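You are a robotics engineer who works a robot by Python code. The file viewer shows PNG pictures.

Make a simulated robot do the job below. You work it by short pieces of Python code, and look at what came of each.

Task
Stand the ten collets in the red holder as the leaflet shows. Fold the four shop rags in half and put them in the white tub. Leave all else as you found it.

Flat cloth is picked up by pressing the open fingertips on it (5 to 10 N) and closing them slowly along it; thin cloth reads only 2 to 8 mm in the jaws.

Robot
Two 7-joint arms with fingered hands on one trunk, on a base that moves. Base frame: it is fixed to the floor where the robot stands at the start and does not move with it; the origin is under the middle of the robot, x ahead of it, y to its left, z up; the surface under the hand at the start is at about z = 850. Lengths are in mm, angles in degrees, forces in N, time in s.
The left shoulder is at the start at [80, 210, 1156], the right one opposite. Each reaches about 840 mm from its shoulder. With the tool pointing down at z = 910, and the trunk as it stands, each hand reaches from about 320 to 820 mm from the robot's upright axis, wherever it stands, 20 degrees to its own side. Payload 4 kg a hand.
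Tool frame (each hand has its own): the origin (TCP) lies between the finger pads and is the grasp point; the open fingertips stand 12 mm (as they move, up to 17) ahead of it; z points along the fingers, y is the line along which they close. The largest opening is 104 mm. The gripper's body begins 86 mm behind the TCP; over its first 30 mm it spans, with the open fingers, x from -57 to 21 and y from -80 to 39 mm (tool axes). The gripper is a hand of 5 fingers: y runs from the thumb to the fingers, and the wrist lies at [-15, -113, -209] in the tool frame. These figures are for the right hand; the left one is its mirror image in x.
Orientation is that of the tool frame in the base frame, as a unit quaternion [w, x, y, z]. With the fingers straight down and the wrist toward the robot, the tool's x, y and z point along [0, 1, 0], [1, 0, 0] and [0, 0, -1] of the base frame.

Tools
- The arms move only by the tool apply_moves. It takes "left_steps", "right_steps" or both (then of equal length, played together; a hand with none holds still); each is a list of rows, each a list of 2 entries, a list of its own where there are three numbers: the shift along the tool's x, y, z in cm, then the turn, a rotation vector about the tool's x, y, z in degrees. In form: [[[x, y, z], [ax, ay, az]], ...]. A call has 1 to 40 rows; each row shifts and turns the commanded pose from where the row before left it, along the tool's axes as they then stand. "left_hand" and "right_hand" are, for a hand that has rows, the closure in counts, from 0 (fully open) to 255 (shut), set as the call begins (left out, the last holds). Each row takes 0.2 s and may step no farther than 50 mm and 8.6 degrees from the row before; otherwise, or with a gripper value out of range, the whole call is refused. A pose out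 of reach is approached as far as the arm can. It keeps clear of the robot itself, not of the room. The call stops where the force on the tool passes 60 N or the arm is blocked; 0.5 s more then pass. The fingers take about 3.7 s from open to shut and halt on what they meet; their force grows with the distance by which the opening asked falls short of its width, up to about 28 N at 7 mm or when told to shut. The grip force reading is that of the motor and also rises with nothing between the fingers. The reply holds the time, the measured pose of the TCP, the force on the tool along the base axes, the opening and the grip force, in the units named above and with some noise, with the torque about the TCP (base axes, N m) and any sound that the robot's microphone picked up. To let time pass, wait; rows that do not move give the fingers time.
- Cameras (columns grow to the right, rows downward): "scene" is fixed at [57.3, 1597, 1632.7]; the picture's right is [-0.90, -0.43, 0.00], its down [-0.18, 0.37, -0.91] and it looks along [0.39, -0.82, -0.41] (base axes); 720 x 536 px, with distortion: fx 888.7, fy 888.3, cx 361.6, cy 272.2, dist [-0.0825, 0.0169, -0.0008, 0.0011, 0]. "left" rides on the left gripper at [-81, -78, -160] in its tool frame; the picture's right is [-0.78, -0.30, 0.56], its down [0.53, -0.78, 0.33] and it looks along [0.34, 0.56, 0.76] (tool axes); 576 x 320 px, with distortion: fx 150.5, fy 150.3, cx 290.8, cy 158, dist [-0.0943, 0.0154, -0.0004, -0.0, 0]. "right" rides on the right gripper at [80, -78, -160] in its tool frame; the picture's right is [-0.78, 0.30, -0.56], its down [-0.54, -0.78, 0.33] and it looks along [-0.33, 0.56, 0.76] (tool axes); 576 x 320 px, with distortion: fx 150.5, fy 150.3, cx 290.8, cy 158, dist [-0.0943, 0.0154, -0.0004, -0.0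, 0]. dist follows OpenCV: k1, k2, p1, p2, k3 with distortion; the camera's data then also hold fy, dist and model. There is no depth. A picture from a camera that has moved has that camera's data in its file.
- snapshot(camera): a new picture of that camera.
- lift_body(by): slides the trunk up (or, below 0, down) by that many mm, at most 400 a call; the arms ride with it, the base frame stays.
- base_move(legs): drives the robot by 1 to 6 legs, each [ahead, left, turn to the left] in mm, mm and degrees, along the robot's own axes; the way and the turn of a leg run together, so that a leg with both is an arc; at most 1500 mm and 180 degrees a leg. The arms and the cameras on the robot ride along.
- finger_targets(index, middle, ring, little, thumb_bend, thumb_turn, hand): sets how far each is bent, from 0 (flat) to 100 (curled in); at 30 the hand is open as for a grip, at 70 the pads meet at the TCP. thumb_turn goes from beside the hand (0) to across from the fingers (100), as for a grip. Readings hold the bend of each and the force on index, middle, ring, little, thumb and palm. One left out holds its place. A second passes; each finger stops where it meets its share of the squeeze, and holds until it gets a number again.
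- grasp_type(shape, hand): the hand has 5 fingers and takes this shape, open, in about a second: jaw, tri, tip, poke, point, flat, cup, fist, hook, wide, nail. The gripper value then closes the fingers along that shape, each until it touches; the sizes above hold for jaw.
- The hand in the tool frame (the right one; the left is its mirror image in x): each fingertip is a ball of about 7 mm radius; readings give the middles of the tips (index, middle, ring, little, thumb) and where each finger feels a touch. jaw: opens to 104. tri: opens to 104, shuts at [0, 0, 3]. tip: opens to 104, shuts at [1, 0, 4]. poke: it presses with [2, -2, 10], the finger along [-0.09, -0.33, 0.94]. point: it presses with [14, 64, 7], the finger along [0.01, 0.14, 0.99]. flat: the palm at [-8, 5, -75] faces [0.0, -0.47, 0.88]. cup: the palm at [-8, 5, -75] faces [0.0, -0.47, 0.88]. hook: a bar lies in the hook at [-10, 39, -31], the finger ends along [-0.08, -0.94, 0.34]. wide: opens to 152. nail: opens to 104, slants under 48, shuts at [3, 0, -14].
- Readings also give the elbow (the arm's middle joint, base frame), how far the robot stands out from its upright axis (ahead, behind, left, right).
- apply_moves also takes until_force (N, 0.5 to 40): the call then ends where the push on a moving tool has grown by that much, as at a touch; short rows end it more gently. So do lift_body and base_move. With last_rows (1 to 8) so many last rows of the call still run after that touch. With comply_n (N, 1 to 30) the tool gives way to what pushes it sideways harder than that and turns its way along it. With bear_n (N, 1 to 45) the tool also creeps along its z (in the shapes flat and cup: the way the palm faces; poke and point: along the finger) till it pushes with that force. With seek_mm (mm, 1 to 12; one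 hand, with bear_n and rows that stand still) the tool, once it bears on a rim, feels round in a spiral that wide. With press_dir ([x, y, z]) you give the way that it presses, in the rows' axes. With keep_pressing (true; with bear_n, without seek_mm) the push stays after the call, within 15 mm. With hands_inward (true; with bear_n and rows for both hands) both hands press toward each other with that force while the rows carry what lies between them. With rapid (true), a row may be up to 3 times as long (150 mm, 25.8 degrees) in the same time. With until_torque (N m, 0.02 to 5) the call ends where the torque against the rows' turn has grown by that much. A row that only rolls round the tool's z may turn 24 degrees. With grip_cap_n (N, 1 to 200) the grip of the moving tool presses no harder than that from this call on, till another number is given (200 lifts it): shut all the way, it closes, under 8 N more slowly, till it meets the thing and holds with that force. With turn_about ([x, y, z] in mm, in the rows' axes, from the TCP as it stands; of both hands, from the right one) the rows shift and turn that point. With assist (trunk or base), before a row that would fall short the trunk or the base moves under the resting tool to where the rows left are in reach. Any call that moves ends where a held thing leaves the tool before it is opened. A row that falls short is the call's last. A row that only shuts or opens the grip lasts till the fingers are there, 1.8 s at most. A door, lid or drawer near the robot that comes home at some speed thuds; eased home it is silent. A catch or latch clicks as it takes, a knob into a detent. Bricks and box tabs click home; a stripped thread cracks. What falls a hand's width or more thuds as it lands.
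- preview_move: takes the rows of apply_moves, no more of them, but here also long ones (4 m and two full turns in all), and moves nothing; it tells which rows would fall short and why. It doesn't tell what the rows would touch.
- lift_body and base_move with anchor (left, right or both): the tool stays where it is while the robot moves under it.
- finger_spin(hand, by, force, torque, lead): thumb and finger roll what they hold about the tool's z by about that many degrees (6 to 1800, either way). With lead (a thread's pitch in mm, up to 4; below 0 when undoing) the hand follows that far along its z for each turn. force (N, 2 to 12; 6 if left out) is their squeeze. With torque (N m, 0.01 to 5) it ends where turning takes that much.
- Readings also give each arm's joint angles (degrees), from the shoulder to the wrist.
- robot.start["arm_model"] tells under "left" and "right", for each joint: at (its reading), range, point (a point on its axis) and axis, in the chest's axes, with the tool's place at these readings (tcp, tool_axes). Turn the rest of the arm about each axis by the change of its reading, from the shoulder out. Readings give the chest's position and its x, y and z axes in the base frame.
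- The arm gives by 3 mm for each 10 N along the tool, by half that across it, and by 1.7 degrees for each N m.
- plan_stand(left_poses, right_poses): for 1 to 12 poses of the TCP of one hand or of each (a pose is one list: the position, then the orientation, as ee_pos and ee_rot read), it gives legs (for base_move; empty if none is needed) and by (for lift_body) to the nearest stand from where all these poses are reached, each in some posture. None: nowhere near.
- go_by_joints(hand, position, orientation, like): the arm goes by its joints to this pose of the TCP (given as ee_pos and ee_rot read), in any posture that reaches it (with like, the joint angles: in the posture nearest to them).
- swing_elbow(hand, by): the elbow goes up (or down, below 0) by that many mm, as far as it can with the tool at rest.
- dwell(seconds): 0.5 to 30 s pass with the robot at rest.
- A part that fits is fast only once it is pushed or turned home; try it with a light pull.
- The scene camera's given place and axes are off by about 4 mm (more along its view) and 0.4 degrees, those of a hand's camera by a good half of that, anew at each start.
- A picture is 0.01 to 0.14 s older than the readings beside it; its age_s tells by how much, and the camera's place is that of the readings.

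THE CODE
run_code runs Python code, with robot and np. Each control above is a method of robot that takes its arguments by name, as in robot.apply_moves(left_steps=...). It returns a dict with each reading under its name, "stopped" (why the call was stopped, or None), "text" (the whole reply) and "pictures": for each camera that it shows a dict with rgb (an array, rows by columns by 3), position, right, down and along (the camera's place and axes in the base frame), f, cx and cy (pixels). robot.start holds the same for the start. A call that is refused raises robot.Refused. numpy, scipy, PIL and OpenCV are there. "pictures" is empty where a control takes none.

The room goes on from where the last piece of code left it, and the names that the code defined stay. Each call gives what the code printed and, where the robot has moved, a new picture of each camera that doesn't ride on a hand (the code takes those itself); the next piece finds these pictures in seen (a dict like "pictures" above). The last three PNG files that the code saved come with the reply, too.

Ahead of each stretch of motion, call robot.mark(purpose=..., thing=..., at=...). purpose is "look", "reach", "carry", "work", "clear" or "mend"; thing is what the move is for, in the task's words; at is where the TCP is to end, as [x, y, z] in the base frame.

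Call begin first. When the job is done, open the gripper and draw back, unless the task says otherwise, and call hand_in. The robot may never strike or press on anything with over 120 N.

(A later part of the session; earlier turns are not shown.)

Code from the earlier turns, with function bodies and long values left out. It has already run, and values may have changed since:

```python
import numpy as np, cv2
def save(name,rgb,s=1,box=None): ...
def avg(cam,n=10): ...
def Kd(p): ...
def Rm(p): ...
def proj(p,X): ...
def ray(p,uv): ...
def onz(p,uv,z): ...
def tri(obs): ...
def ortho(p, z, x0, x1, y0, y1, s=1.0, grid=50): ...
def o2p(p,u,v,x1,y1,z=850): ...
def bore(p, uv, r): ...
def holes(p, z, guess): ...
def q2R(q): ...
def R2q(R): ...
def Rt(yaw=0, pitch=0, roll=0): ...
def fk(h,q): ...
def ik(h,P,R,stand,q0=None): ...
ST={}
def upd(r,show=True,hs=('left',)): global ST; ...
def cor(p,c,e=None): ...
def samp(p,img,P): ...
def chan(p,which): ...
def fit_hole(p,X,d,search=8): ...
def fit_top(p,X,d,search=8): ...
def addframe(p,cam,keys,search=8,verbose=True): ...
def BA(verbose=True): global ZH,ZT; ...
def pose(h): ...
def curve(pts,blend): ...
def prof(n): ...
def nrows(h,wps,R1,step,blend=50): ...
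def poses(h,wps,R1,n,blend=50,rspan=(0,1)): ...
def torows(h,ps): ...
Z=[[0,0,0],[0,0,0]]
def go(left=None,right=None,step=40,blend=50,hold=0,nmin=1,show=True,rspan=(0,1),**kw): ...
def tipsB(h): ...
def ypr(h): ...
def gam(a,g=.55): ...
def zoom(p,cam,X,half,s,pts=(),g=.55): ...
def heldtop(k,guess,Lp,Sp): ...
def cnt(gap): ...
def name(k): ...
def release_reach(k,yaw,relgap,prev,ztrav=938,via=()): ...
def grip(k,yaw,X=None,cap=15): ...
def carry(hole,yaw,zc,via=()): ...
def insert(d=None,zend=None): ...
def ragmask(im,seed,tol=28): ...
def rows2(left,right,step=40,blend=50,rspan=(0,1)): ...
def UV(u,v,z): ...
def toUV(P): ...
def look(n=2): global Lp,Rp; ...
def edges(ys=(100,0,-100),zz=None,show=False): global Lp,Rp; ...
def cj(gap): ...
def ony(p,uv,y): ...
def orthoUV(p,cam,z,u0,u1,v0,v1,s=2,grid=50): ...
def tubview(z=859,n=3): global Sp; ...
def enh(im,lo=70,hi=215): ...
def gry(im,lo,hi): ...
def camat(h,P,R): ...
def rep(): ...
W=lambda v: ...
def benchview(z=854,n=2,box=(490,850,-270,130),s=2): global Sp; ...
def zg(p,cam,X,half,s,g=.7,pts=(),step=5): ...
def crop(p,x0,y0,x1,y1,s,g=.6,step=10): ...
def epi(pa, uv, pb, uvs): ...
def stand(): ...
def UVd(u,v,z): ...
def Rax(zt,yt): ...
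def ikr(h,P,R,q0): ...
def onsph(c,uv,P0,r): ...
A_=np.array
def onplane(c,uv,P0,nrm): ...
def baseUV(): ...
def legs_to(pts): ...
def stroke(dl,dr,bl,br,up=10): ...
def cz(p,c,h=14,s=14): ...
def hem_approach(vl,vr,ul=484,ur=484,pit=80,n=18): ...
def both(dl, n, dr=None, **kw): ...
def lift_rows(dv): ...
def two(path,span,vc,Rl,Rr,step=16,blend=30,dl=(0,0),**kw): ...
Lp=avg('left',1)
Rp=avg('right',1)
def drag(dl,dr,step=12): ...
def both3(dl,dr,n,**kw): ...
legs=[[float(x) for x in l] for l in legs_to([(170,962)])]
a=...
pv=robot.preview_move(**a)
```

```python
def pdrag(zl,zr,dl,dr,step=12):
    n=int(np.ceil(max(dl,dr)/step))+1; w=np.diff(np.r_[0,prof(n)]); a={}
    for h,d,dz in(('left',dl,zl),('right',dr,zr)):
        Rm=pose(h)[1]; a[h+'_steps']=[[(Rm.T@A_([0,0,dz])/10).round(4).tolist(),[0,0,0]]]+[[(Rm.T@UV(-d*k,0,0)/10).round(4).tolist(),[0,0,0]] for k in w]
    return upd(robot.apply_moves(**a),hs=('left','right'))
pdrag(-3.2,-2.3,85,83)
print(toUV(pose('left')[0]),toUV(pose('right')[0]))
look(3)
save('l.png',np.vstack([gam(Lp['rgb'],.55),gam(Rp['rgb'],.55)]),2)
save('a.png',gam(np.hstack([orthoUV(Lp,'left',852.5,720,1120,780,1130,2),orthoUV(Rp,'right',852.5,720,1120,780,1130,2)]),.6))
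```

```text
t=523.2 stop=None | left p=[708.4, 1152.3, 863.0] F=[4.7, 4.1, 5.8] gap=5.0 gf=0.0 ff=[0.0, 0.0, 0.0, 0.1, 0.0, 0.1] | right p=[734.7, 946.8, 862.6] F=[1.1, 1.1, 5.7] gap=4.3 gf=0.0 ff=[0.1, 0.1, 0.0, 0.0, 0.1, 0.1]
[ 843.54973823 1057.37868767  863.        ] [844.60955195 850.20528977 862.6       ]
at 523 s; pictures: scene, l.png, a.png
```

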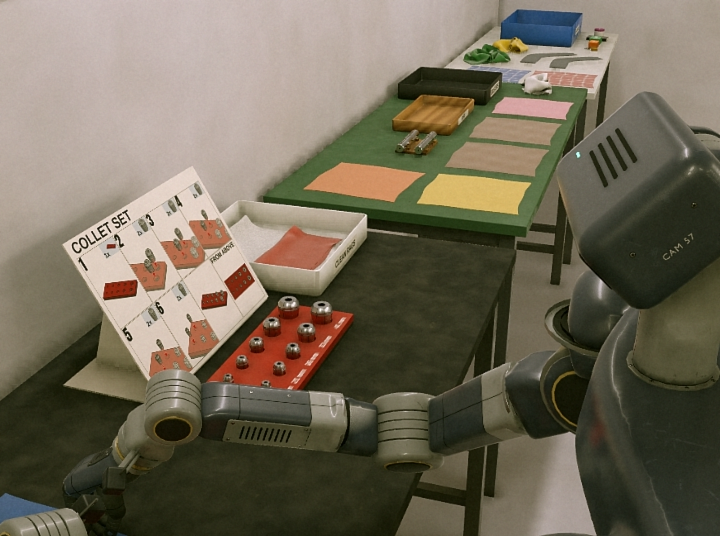

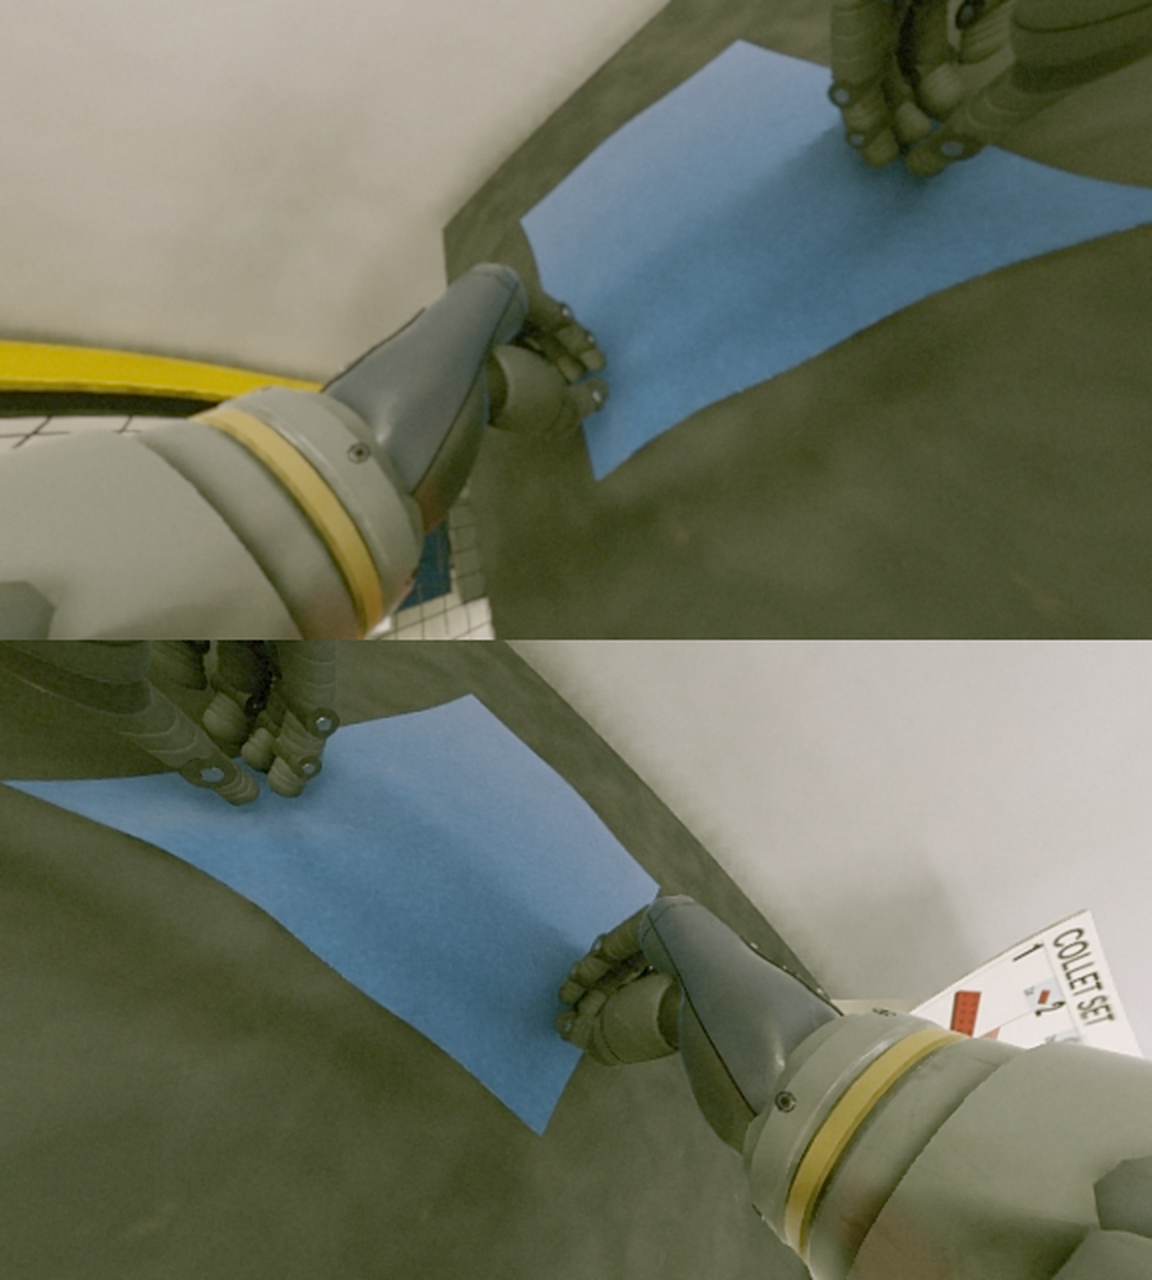

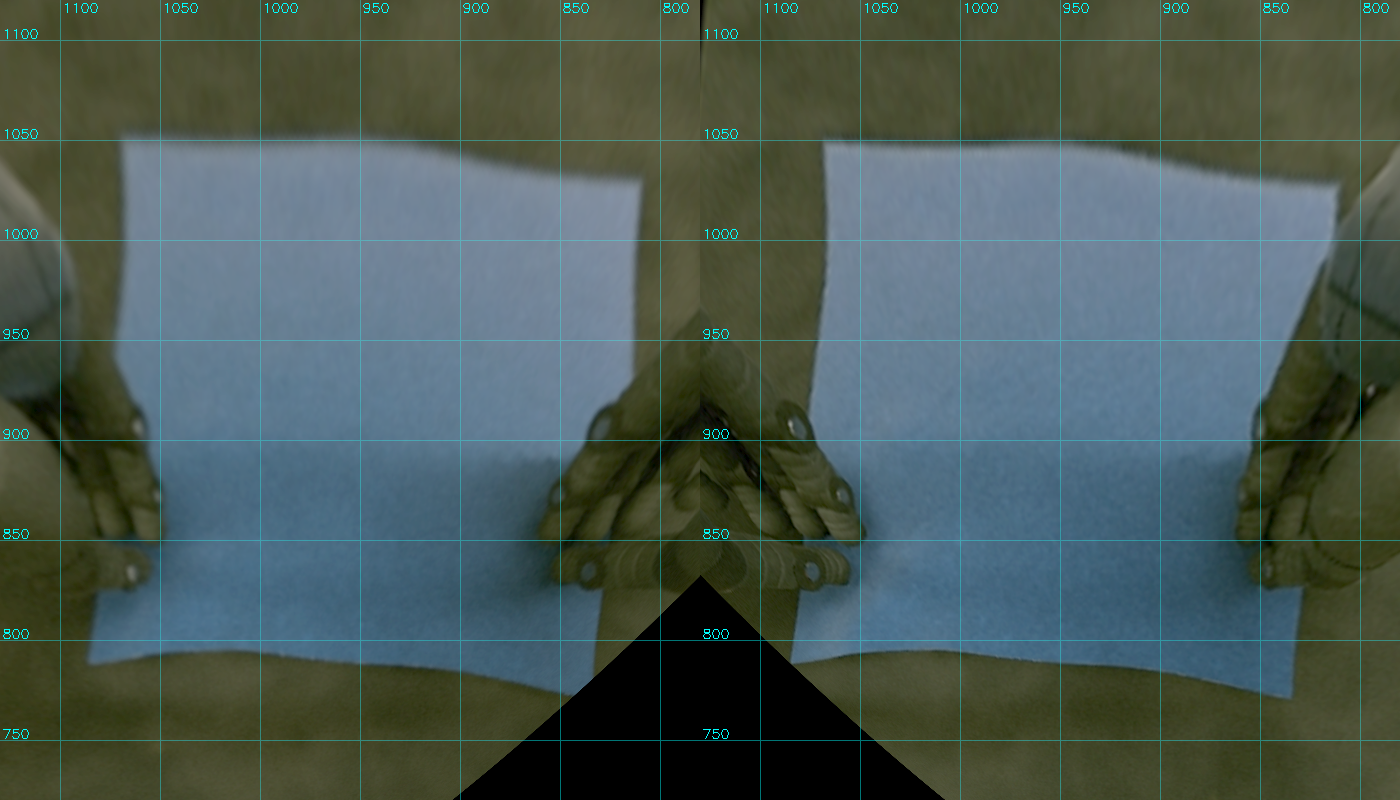

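```python
drag(72,56)
print(toUV(pose('left')[0]),toUV(pose('right')[0]))
look(3)
save('l.png',np.vstack([gam(Lp['rgb'],.55),gam(Rp['rgb'],.55)]),1)
save('a.png',gam(np.hstack([orthoUV(Lp,'left',852.5,660,1060,780,1130,2),orthoUV(Rp,'right',852.5,660,1060,780,1130,2)]),.6))
```

```text
t=525.2 stop=None | left p=[637.5, 1143.4, 863.1] F=[3.9, 1.4, 8.1] gap=3.2 gf=0.0 ff=[0.0, 0.1, 0.1, 0.0, 0.0, 0.0] | right p=[678.6, 939.7, 862.7] F=[3.1, 0.5, 4.9] gap=3.6 gf=0.1 ff=[0.1, 0.0, 0.1, 0.1, 0.0, 0.0]
[ 772.09357892 1057.18556337  863.1       ] [788.0624405  849.99508226 862.7       ]
at 525 s; pictures: scene, l.png, a.png
```

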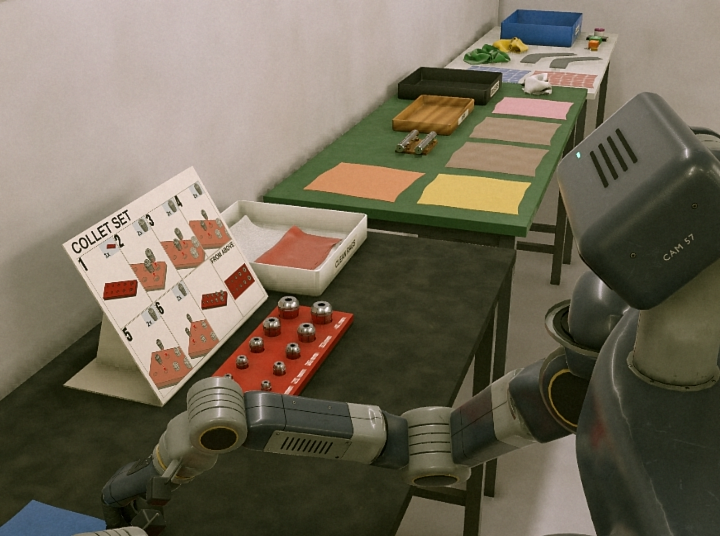

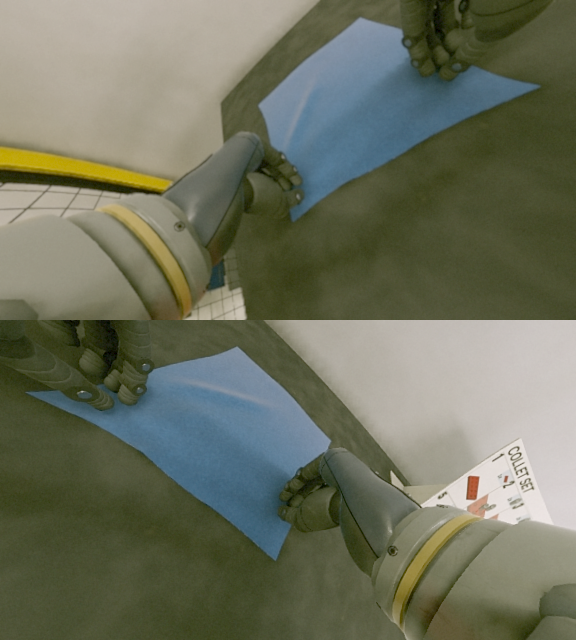

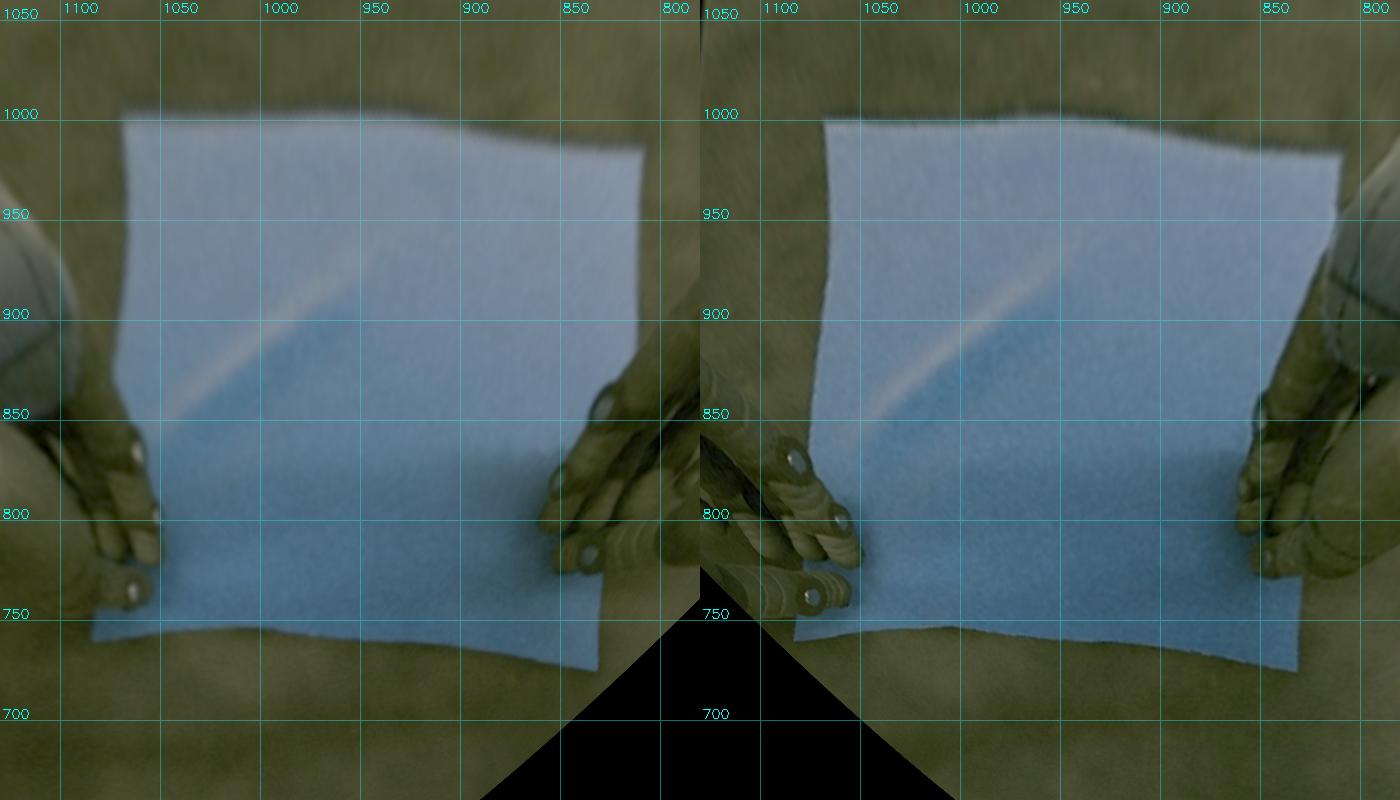

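```python
def stroke2(PL,PR,dl,dr,up=10,zc=(860.5,860.5),step=13):
    # PL,PR: new press points (u,v); the commanded z is zc now and after
    a={}; keep=dict(ST)
    for h,z in zip(('left','right'),zc):
        p=list(ST[h+'_ee_pos']); p[2]=z; ST[h+'_ee_pos']=p
    pl,pr=pose('left')[0],pose('right')[0]
    L=[pl+[0,0,up+2],UV(*PL,zc[0]+up+2),UV(*PL,zc[0])]; R=[pr+[0,0,up+2],UV(*PR,zc[1]+up+2),UV(*PR,zc[1])]
    a=rows2((L,None),(R,None),step=18,blend=6)
    ST.update(keep)
    n=int(np.ceil(max(dl,dr)/step))+1; w=np.diff(np.r_[0,prof(n)])
    for h,d in(('left',dl),('right',dr)):
        Rm=pose(h)[1]; a[h+'_steps']+= [Z]+[[(Rm.T@UV(-d*k,0,0)/10).round(4).tolist(),[0,0,0]] for k in w]
    return a
a=stroke2((843,1047),(812,853),150,118)
r=upd(robot.apply_moves(**a),hs=('left','right'))
print(toUV(pose('left')[0]),toUV(pose('right')[0]))
look(3)
save('l.png',np.vstack([gam(Lp['rgb'],.55),gam(Rp['rgb'],.55)]),1)
save('a.png',gam(np.hstack([orthoUV(Lp,'left',852.5,560,960,780,1130,2),orthoUV(Rp,'right',852.5,560,960,780,1130,2)]),.6))
```

```text
t=529.9 stop=None | left p=[558.7, 1123.4, 862.7] F=[2.6, 1.1, 8.7] gap=5.0 gf=0.1 ff=[0.0, 0.0, 0.1, 0.0, 0.0, 0.1] | right p=[583.8, 931.7, 862.8] F=[1.8, 1.2, 3.8] gap=4.7 gf=0.0 ff=[0.1, 0.1, 0.0, 0.1, 0.0, 0.0]
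[ 691.4435553  1046.93794459  862.7       ] [692.99411058 853.6079268  862.8       ]
at 530 s; pictures: scene, l.png, a.png
```

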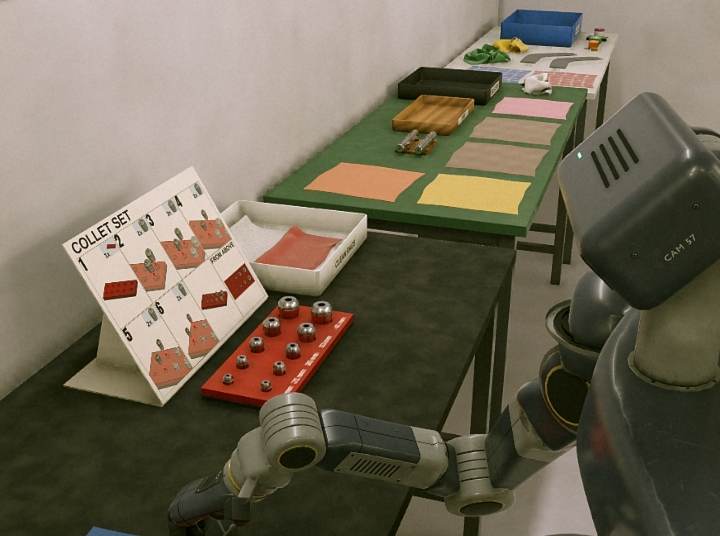

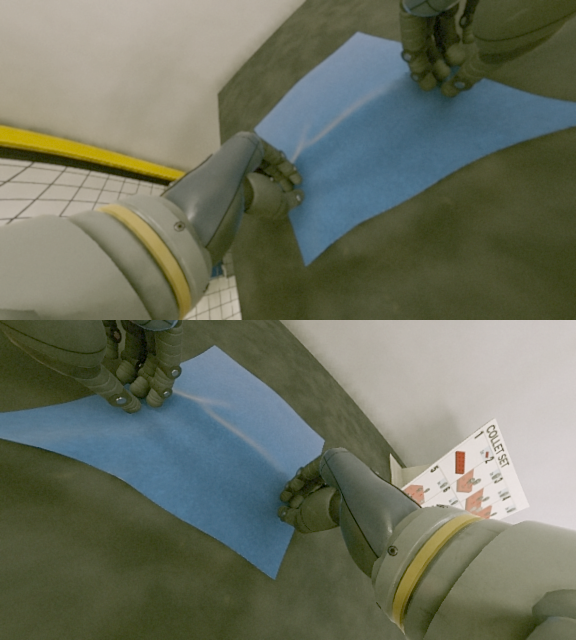

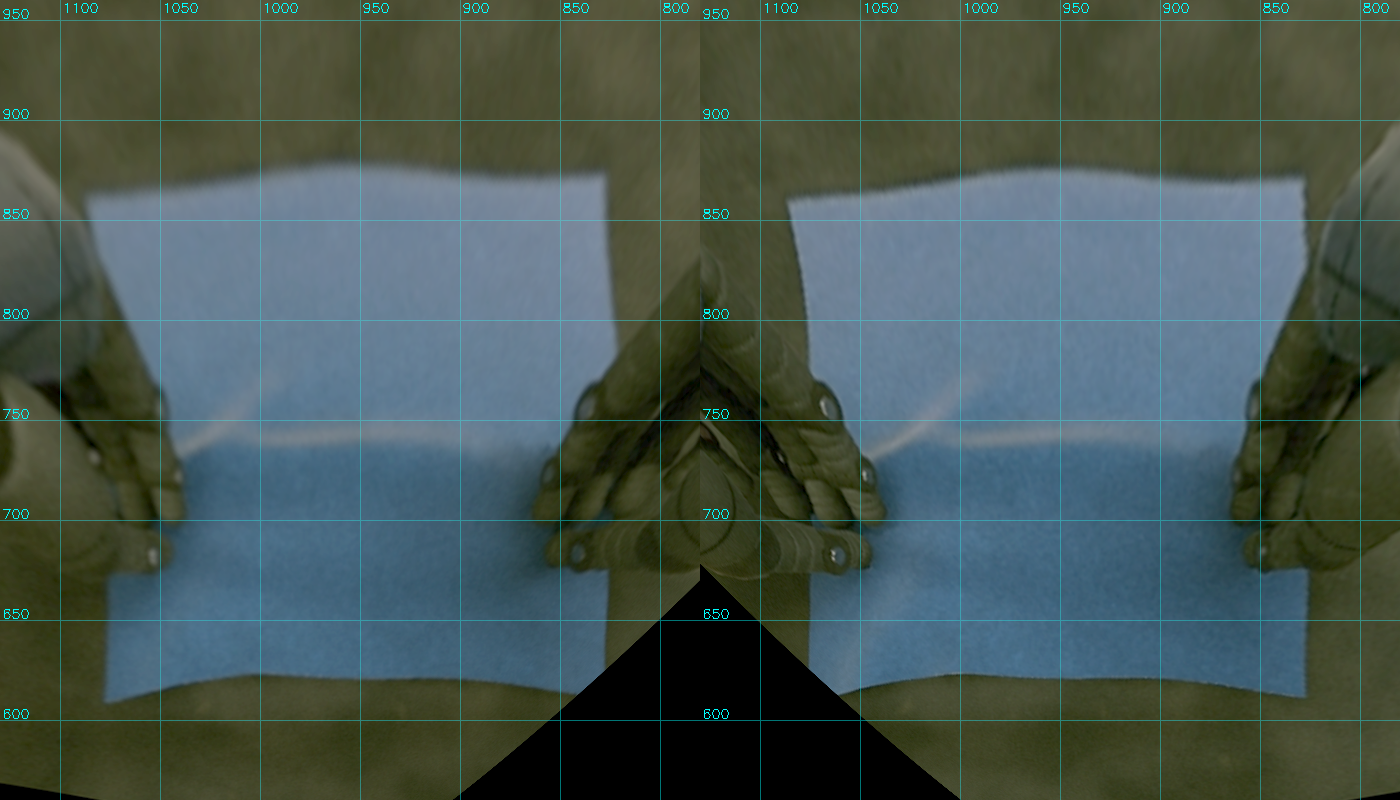

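```python
b,_=baseUV()
legs=[[float(x) for x in l] for l in legs_to([(b[0]-120,b[1])])]; print(legs)
r=upd(robot.base_move(legs=legs,until_force=25),hs=('left','right'))
print(baseUV(),toUV(pose('left')[0]),toUV(pose('right')[0]))
look(3)
save('l.png',np.vstack([gam(Lp['rgb'],.55),gam(Rp['rgb'],.55)]),1)
save('a.png',gam(np.hstack([orthoUV(Lp,'left',852.5,450,850,780,1130,2),orthoUV(Rp,'right',852.5,450,850,780,1130,2)]),.6))
```

```text
[[-120.0, 2.7, 0.0]]
t=532.8 stop=None | left p=[438.3, 1109.2, 862.8] F=[2.2, 2.2, 5.0] gap=4.0 gf=0.0 ff=[0.0, 0.1, 0.0, 0.0, 0.0, 0.0] | right p=[463.4, 917.0, 862.9] F=[2.4, -0.3, 3.6] gap=3.2 gf=0.1 ff=[0.1, 0.1, 0.0, 0.1, 0.0, 0.0]
(array([ 51.40636549, 963.51704997]), 1.0999999999999996) [ 570.21045397 1047.51685819  862.8       ] [571.70007457 853.69056732 862.9       ]
at 533 s; pictures: scene, l.png, a.png
```

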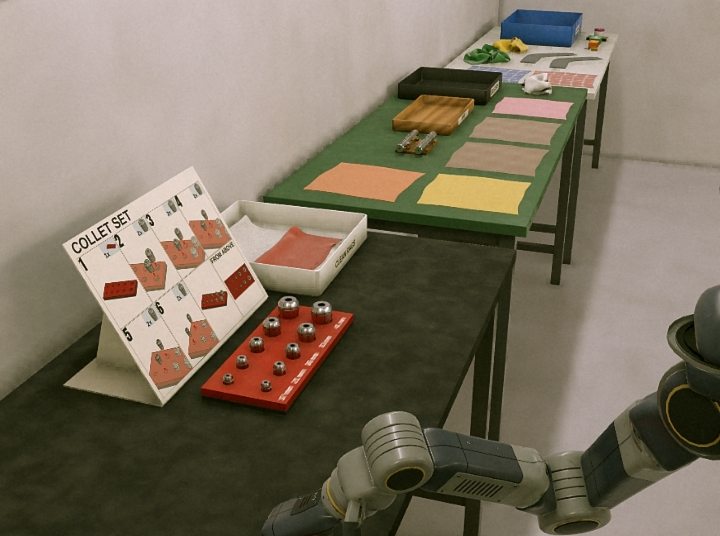

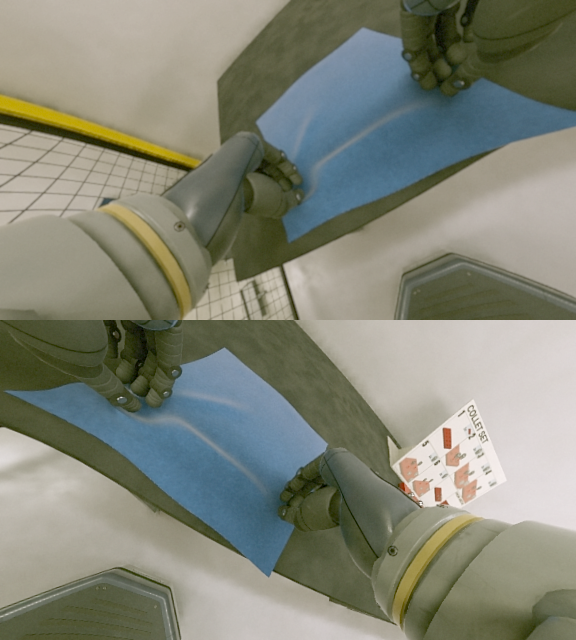

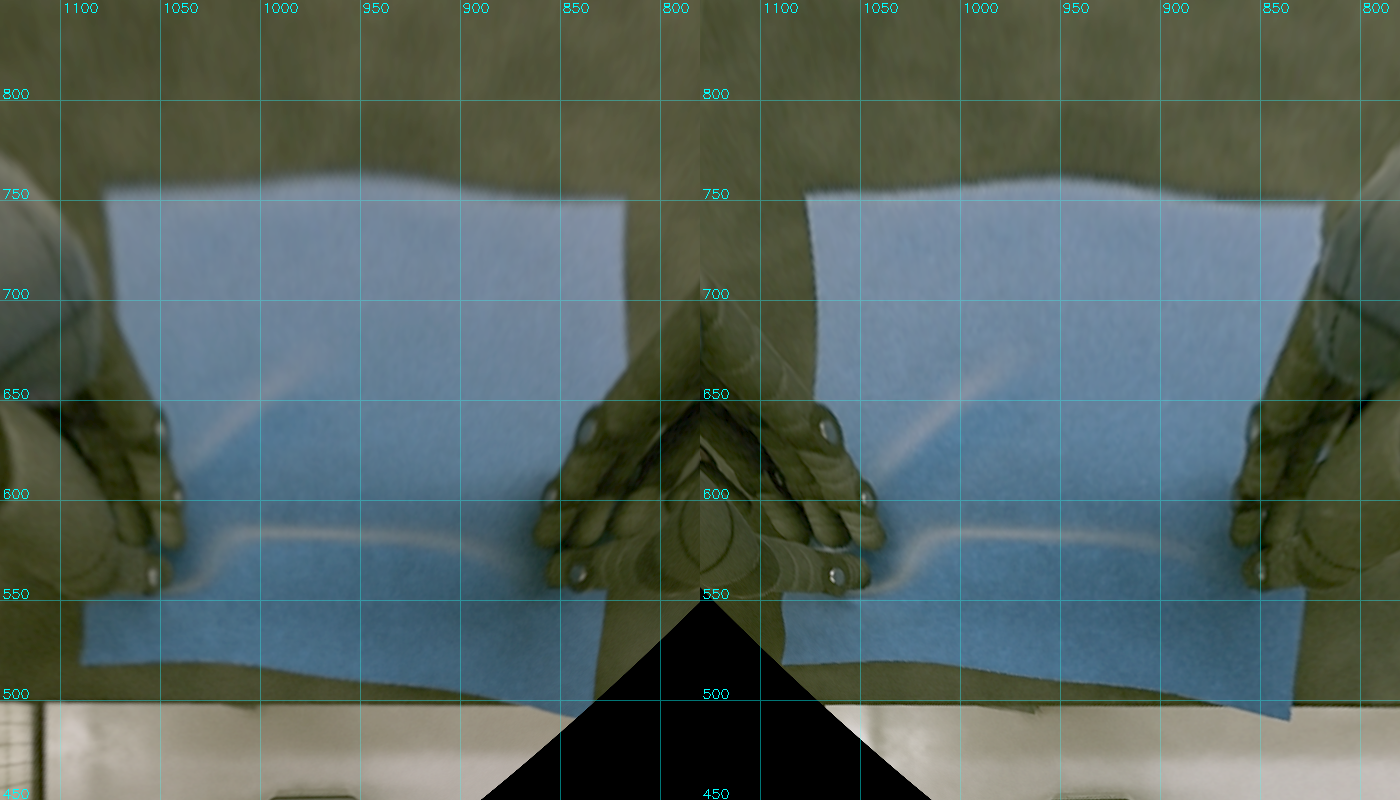

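```python
look(5)
save('l.png',np.vstack([crop(Lp,260,90,480,260,6,g=.55)]),1)
save('a.png',crop(Rp,0,20,300,220,5,g=.55))
```

```text
at 533 s; pictures: l.png, a.png
```

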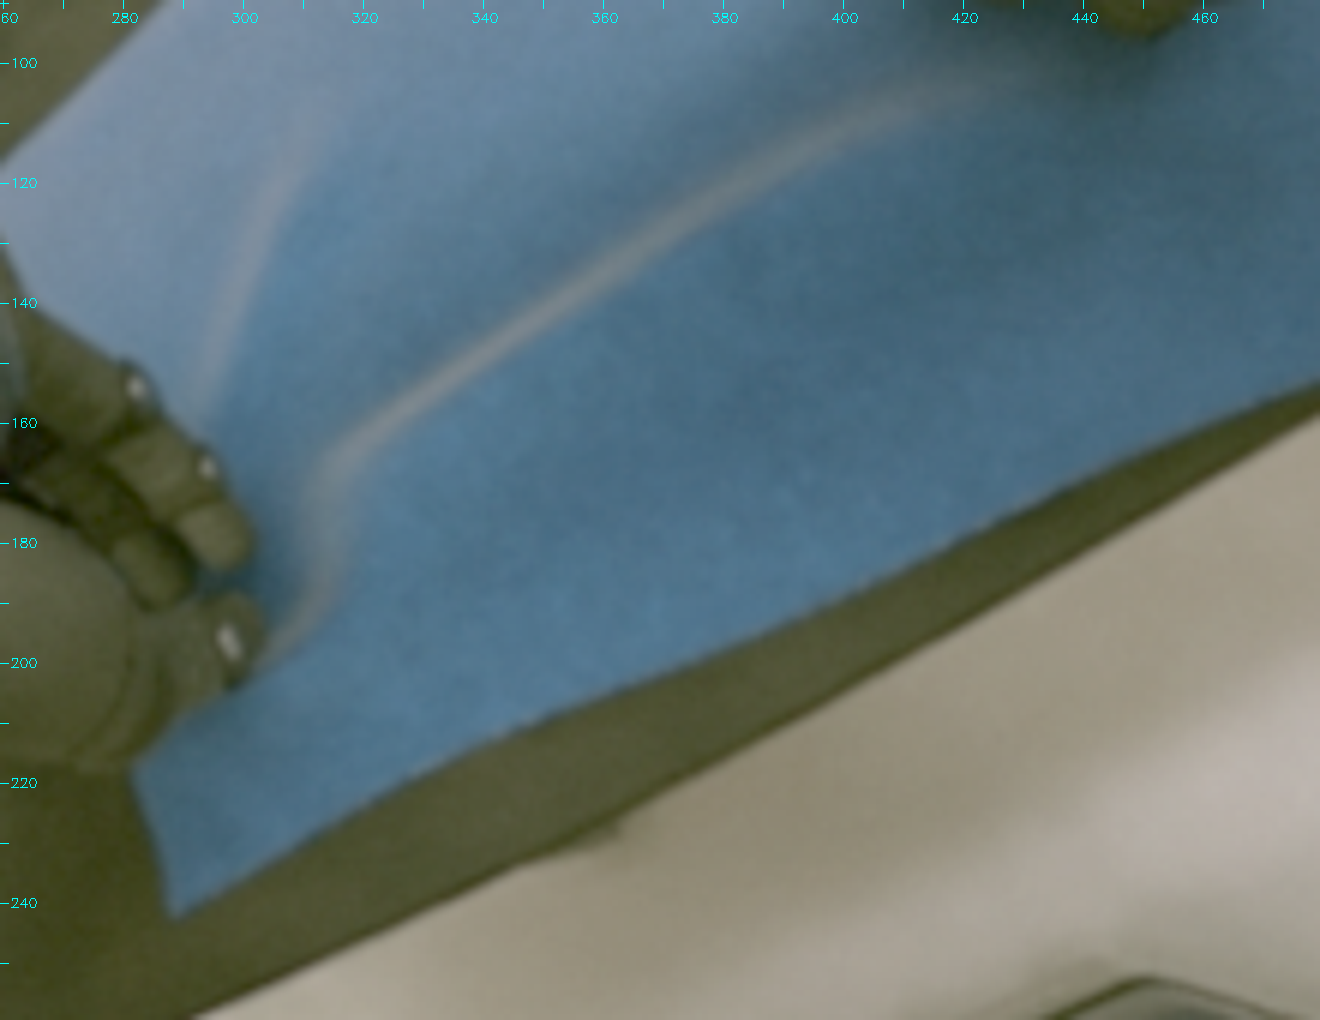

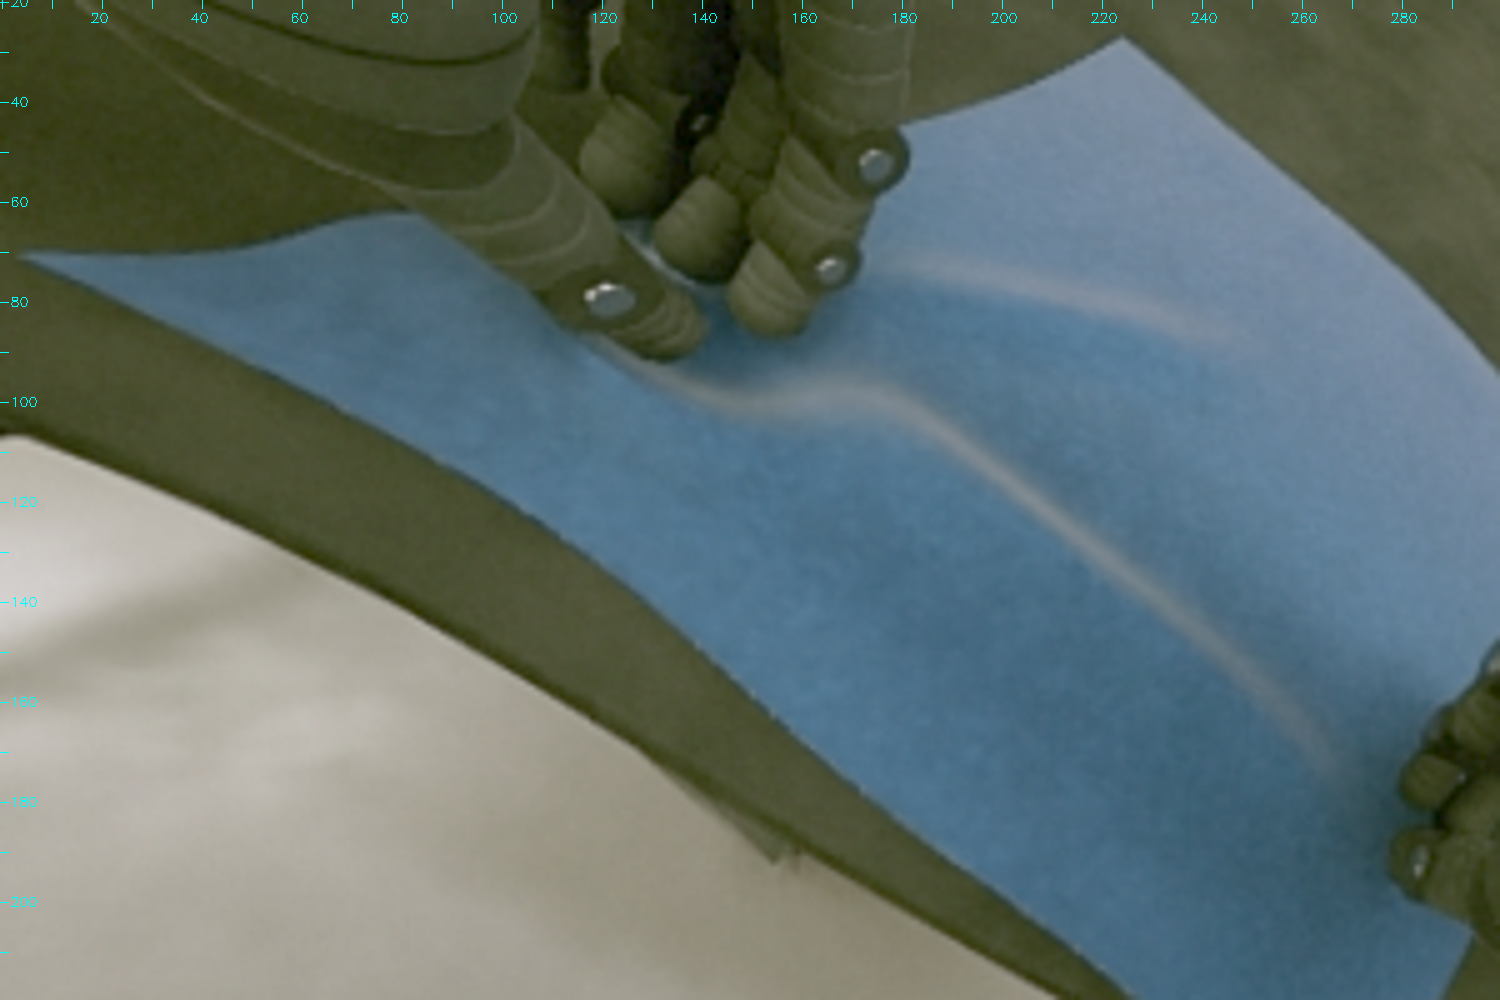

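```python
robot.mark(purpose='mend',thing='blue shop rag',at=UV(515,1058,861).tolist())
keep=dict(ST); p=list(ST['left_ee_pos']); p[2]=860.5; ST['left_ee_pos']=p
pl=pose('left')[0]
rows=torows('left',poses('left',[pl+[0,0,15],UV(543,1056,875.5)],None,4,8)); ST.update(keep)
r=upd(robot.apply_moves(left_steps=rows),hs=('left',))
look(3)
save('l.png',np.vstack([gam(Lp['rgb'],.55),gam(Rp['rgb'],.55)]),2)
save('a.png',gam(np.hstack([orthoUV(Lp,'left',852.5,450,850,780,1130,2),orthoUV(Rp,'right',852.5,450,850,780,1130,2)]),.6))
```

```text
t=534.8 stop=None | left p=[410.9, 1114.4, 877.6] F=[2.0, 0.3, 3.3] gap=4.3 gf=0.1 ff=[0.0, 0.0, 0.1, 0.0, 0.0, 0.1]
at 535 s; pictures: scene, l.png, a.png
```

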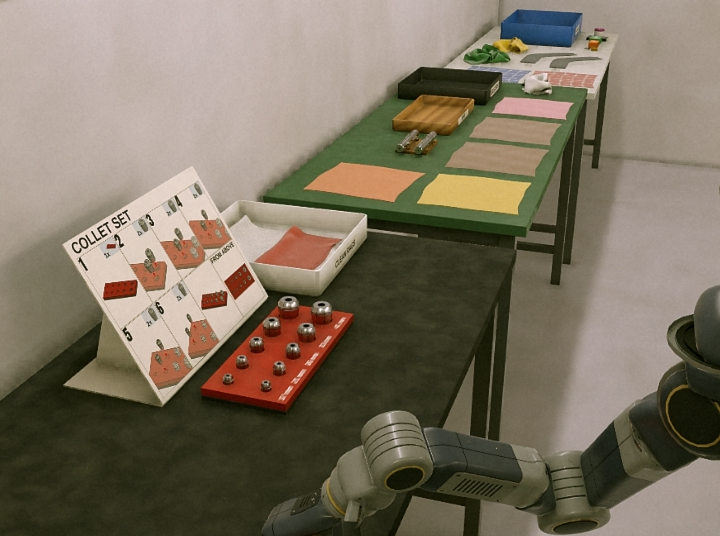

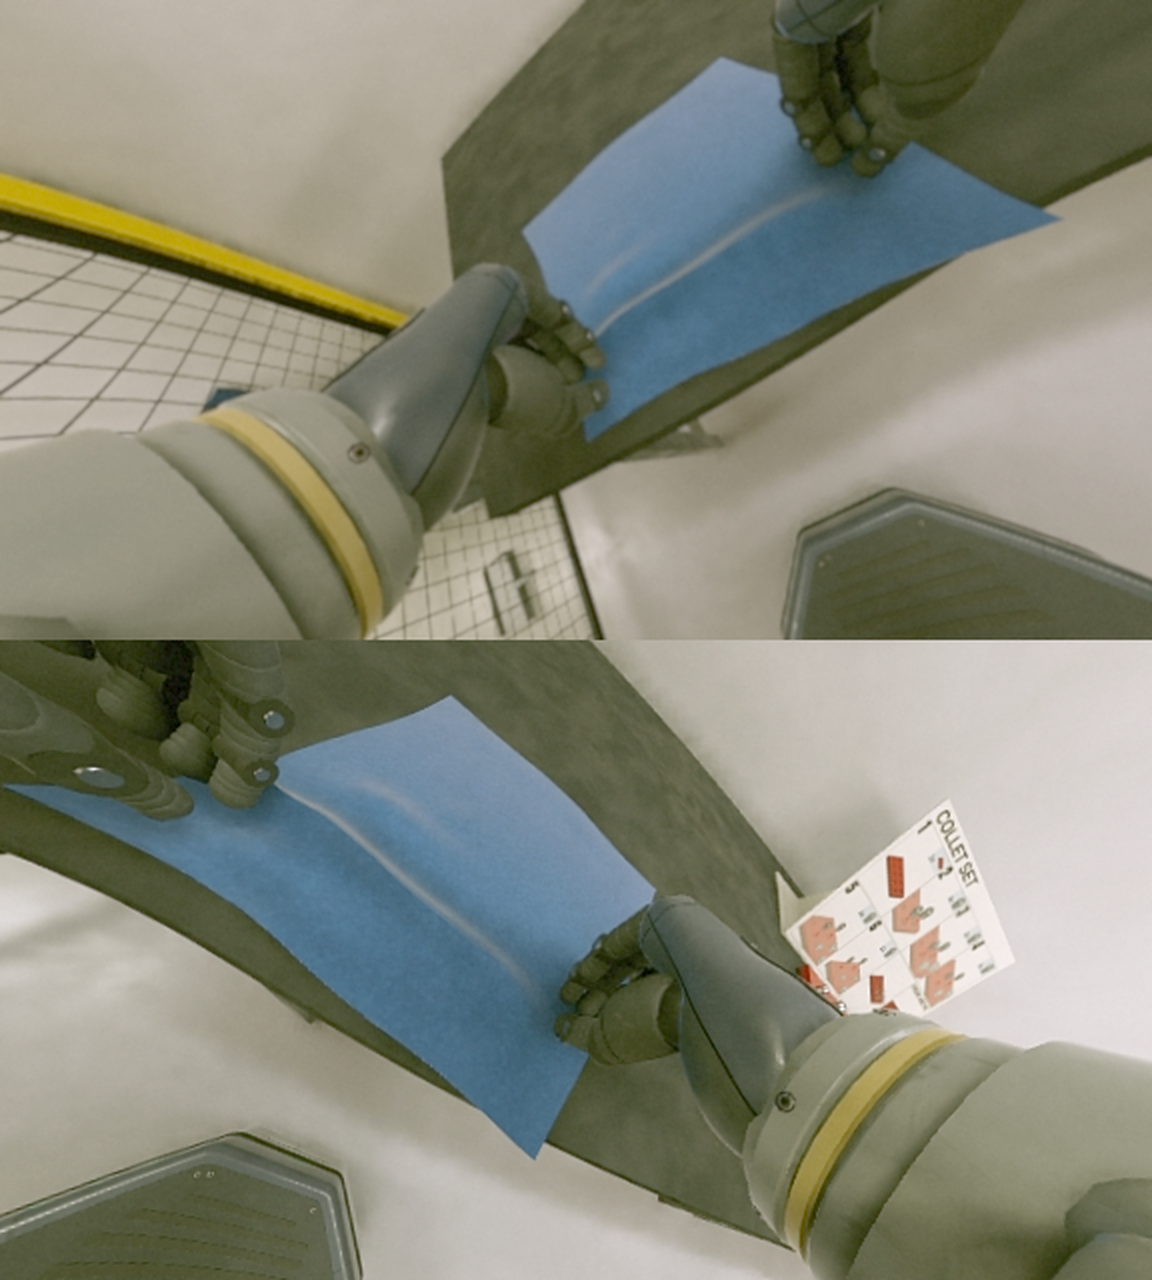

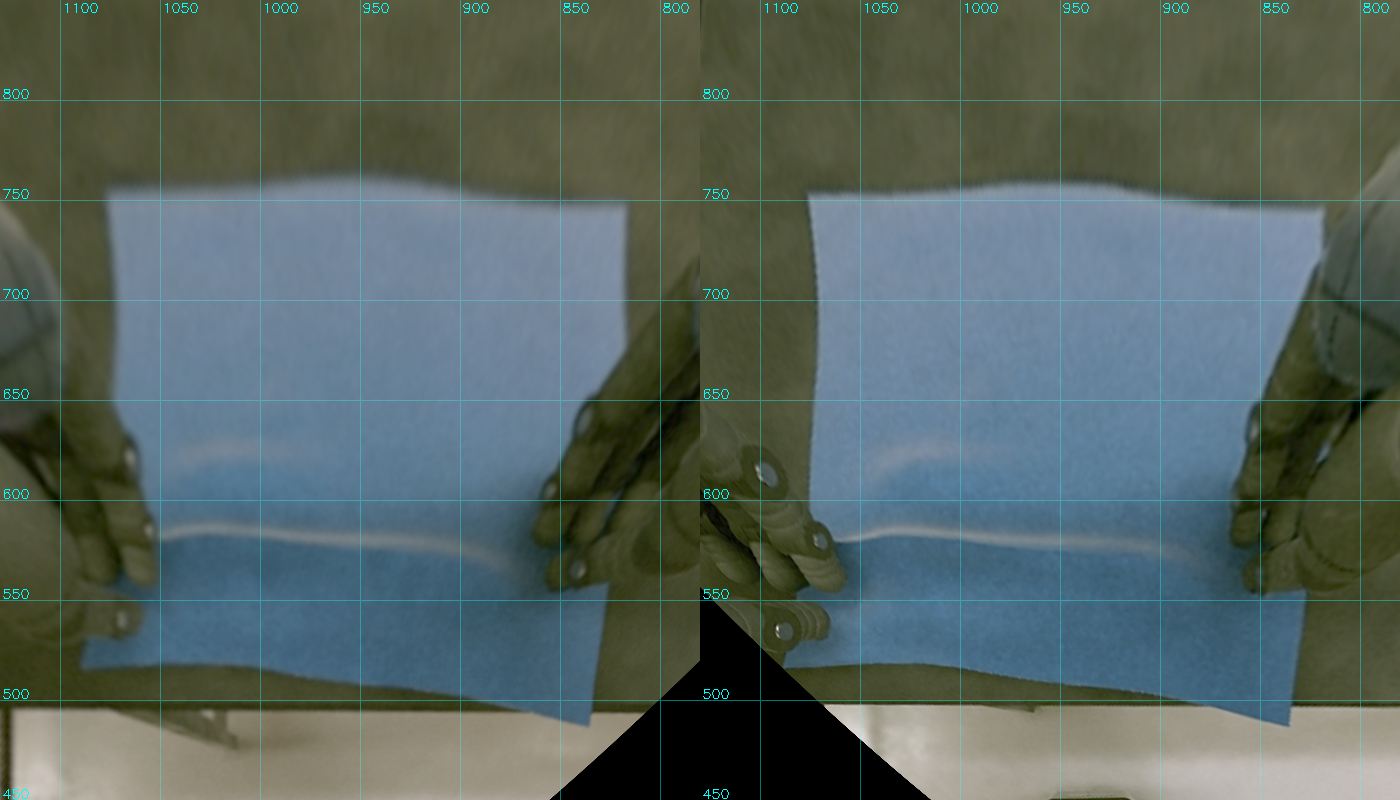

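```python
Rm=pose('left')[1]
def rw(Rm,du,dv,dz): return [(Rm.T@UV(du,dv,dz)/10).round(4).tolist(),[0,0,0]]
rows=[rw(Rm,-3,0,-9),rw(Rm,-1,0,-7.3),Z]+[rw(Rm,-d,0,0) for d in (5,9,8,5)]
r=upd(robot.apply_moves(left_steps=rows),hs=('left',))
print(toUV(pose('left')[0]))
look(3)
save('l.png',np.vstack([gam(Lp['rgb'],.55),gam(Rp['rgb'],.55)]),2)
save('a.png',gam(np.hstack([orthoUV(Lp,'left',852.5,450,850,780,1130,2),orthoUV(Rp,'right',852.5,450,850,780,1130,2)]),.6))
```

```text
t=536.7 stop=None | left p=[381.1, 1109.9, 863.2] F=[2.5, 0.3, 6.6] gap=3.6 gf=0.1 ff=[0.0, 0.0, 0.0, 0.1, 0.0, 0.0]
[ 513.52212264 1055.18256694  863.2       ]
Traceback (most recent call last):
  File "code183", line 8, in <module>
    save('a.png',gam(np.hstack([orthoUV(Lp,'left',852.5,450,850,780,1130,2),orthoUV(Rp,'right',852.5,450,850,780,1130,2)]),.6))
                                ~~~~~~~^^^^^^^^^^^^^^^^^^^^^^^^^^^^^^^^^^^^
  File "code42", line 6, in orthoUV
    q=dict(cor(p,CAL[cam])); C=Ro.from_euler('z',-7,degrees=True).as_matrix()
           ~~~^^^^^^^^^^^^
  File "code7", line 12, in cor
    R=Rm(p); q=dict(p)
TypeError: 'numpy.ndarray' object is not callable
at 537 s; pictures: scene, l.png
```

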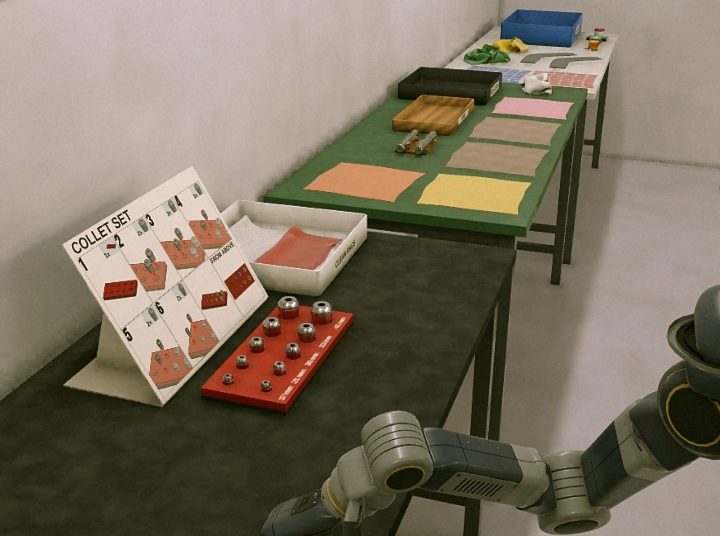

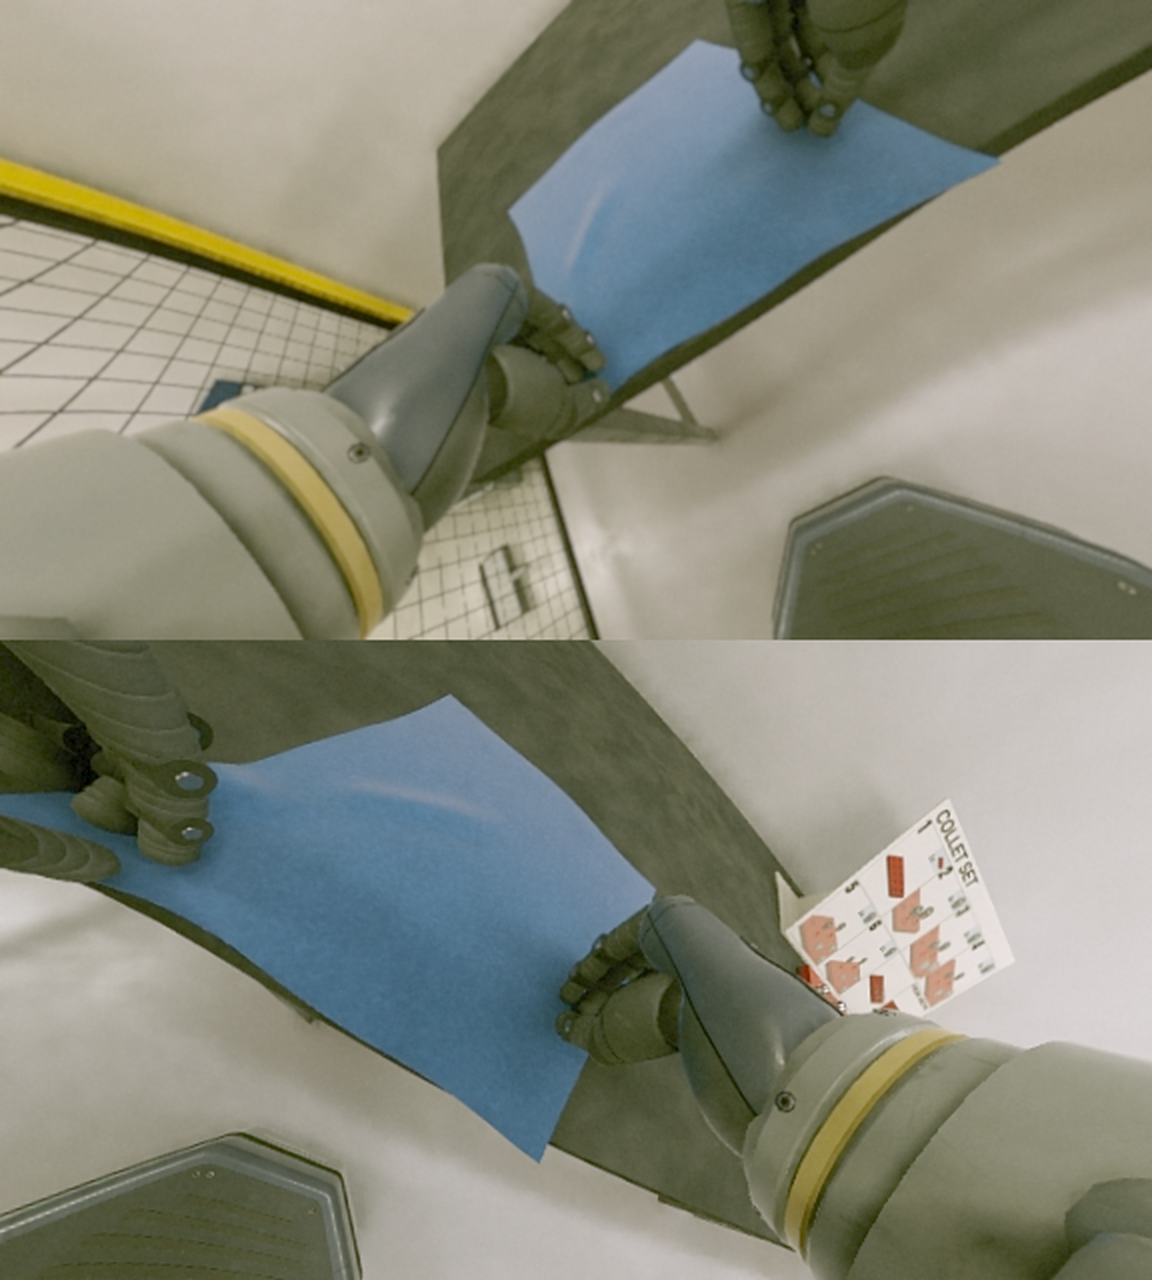

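```python
def Rm(p):
    R=np.array([p['right'],p['down'],p['along']],float)
    u,s,vt=np.linalg.svd(R); return u@vt
save('a.png',gam(np.hstack([orthoUV(Lp,'left',852.5,450,850,780,1130,2),orthoUV(Rp,'right',852.5,450,850,780,1130,2)]),.6))
```

```text
at 537 s; pictures: a.png
```

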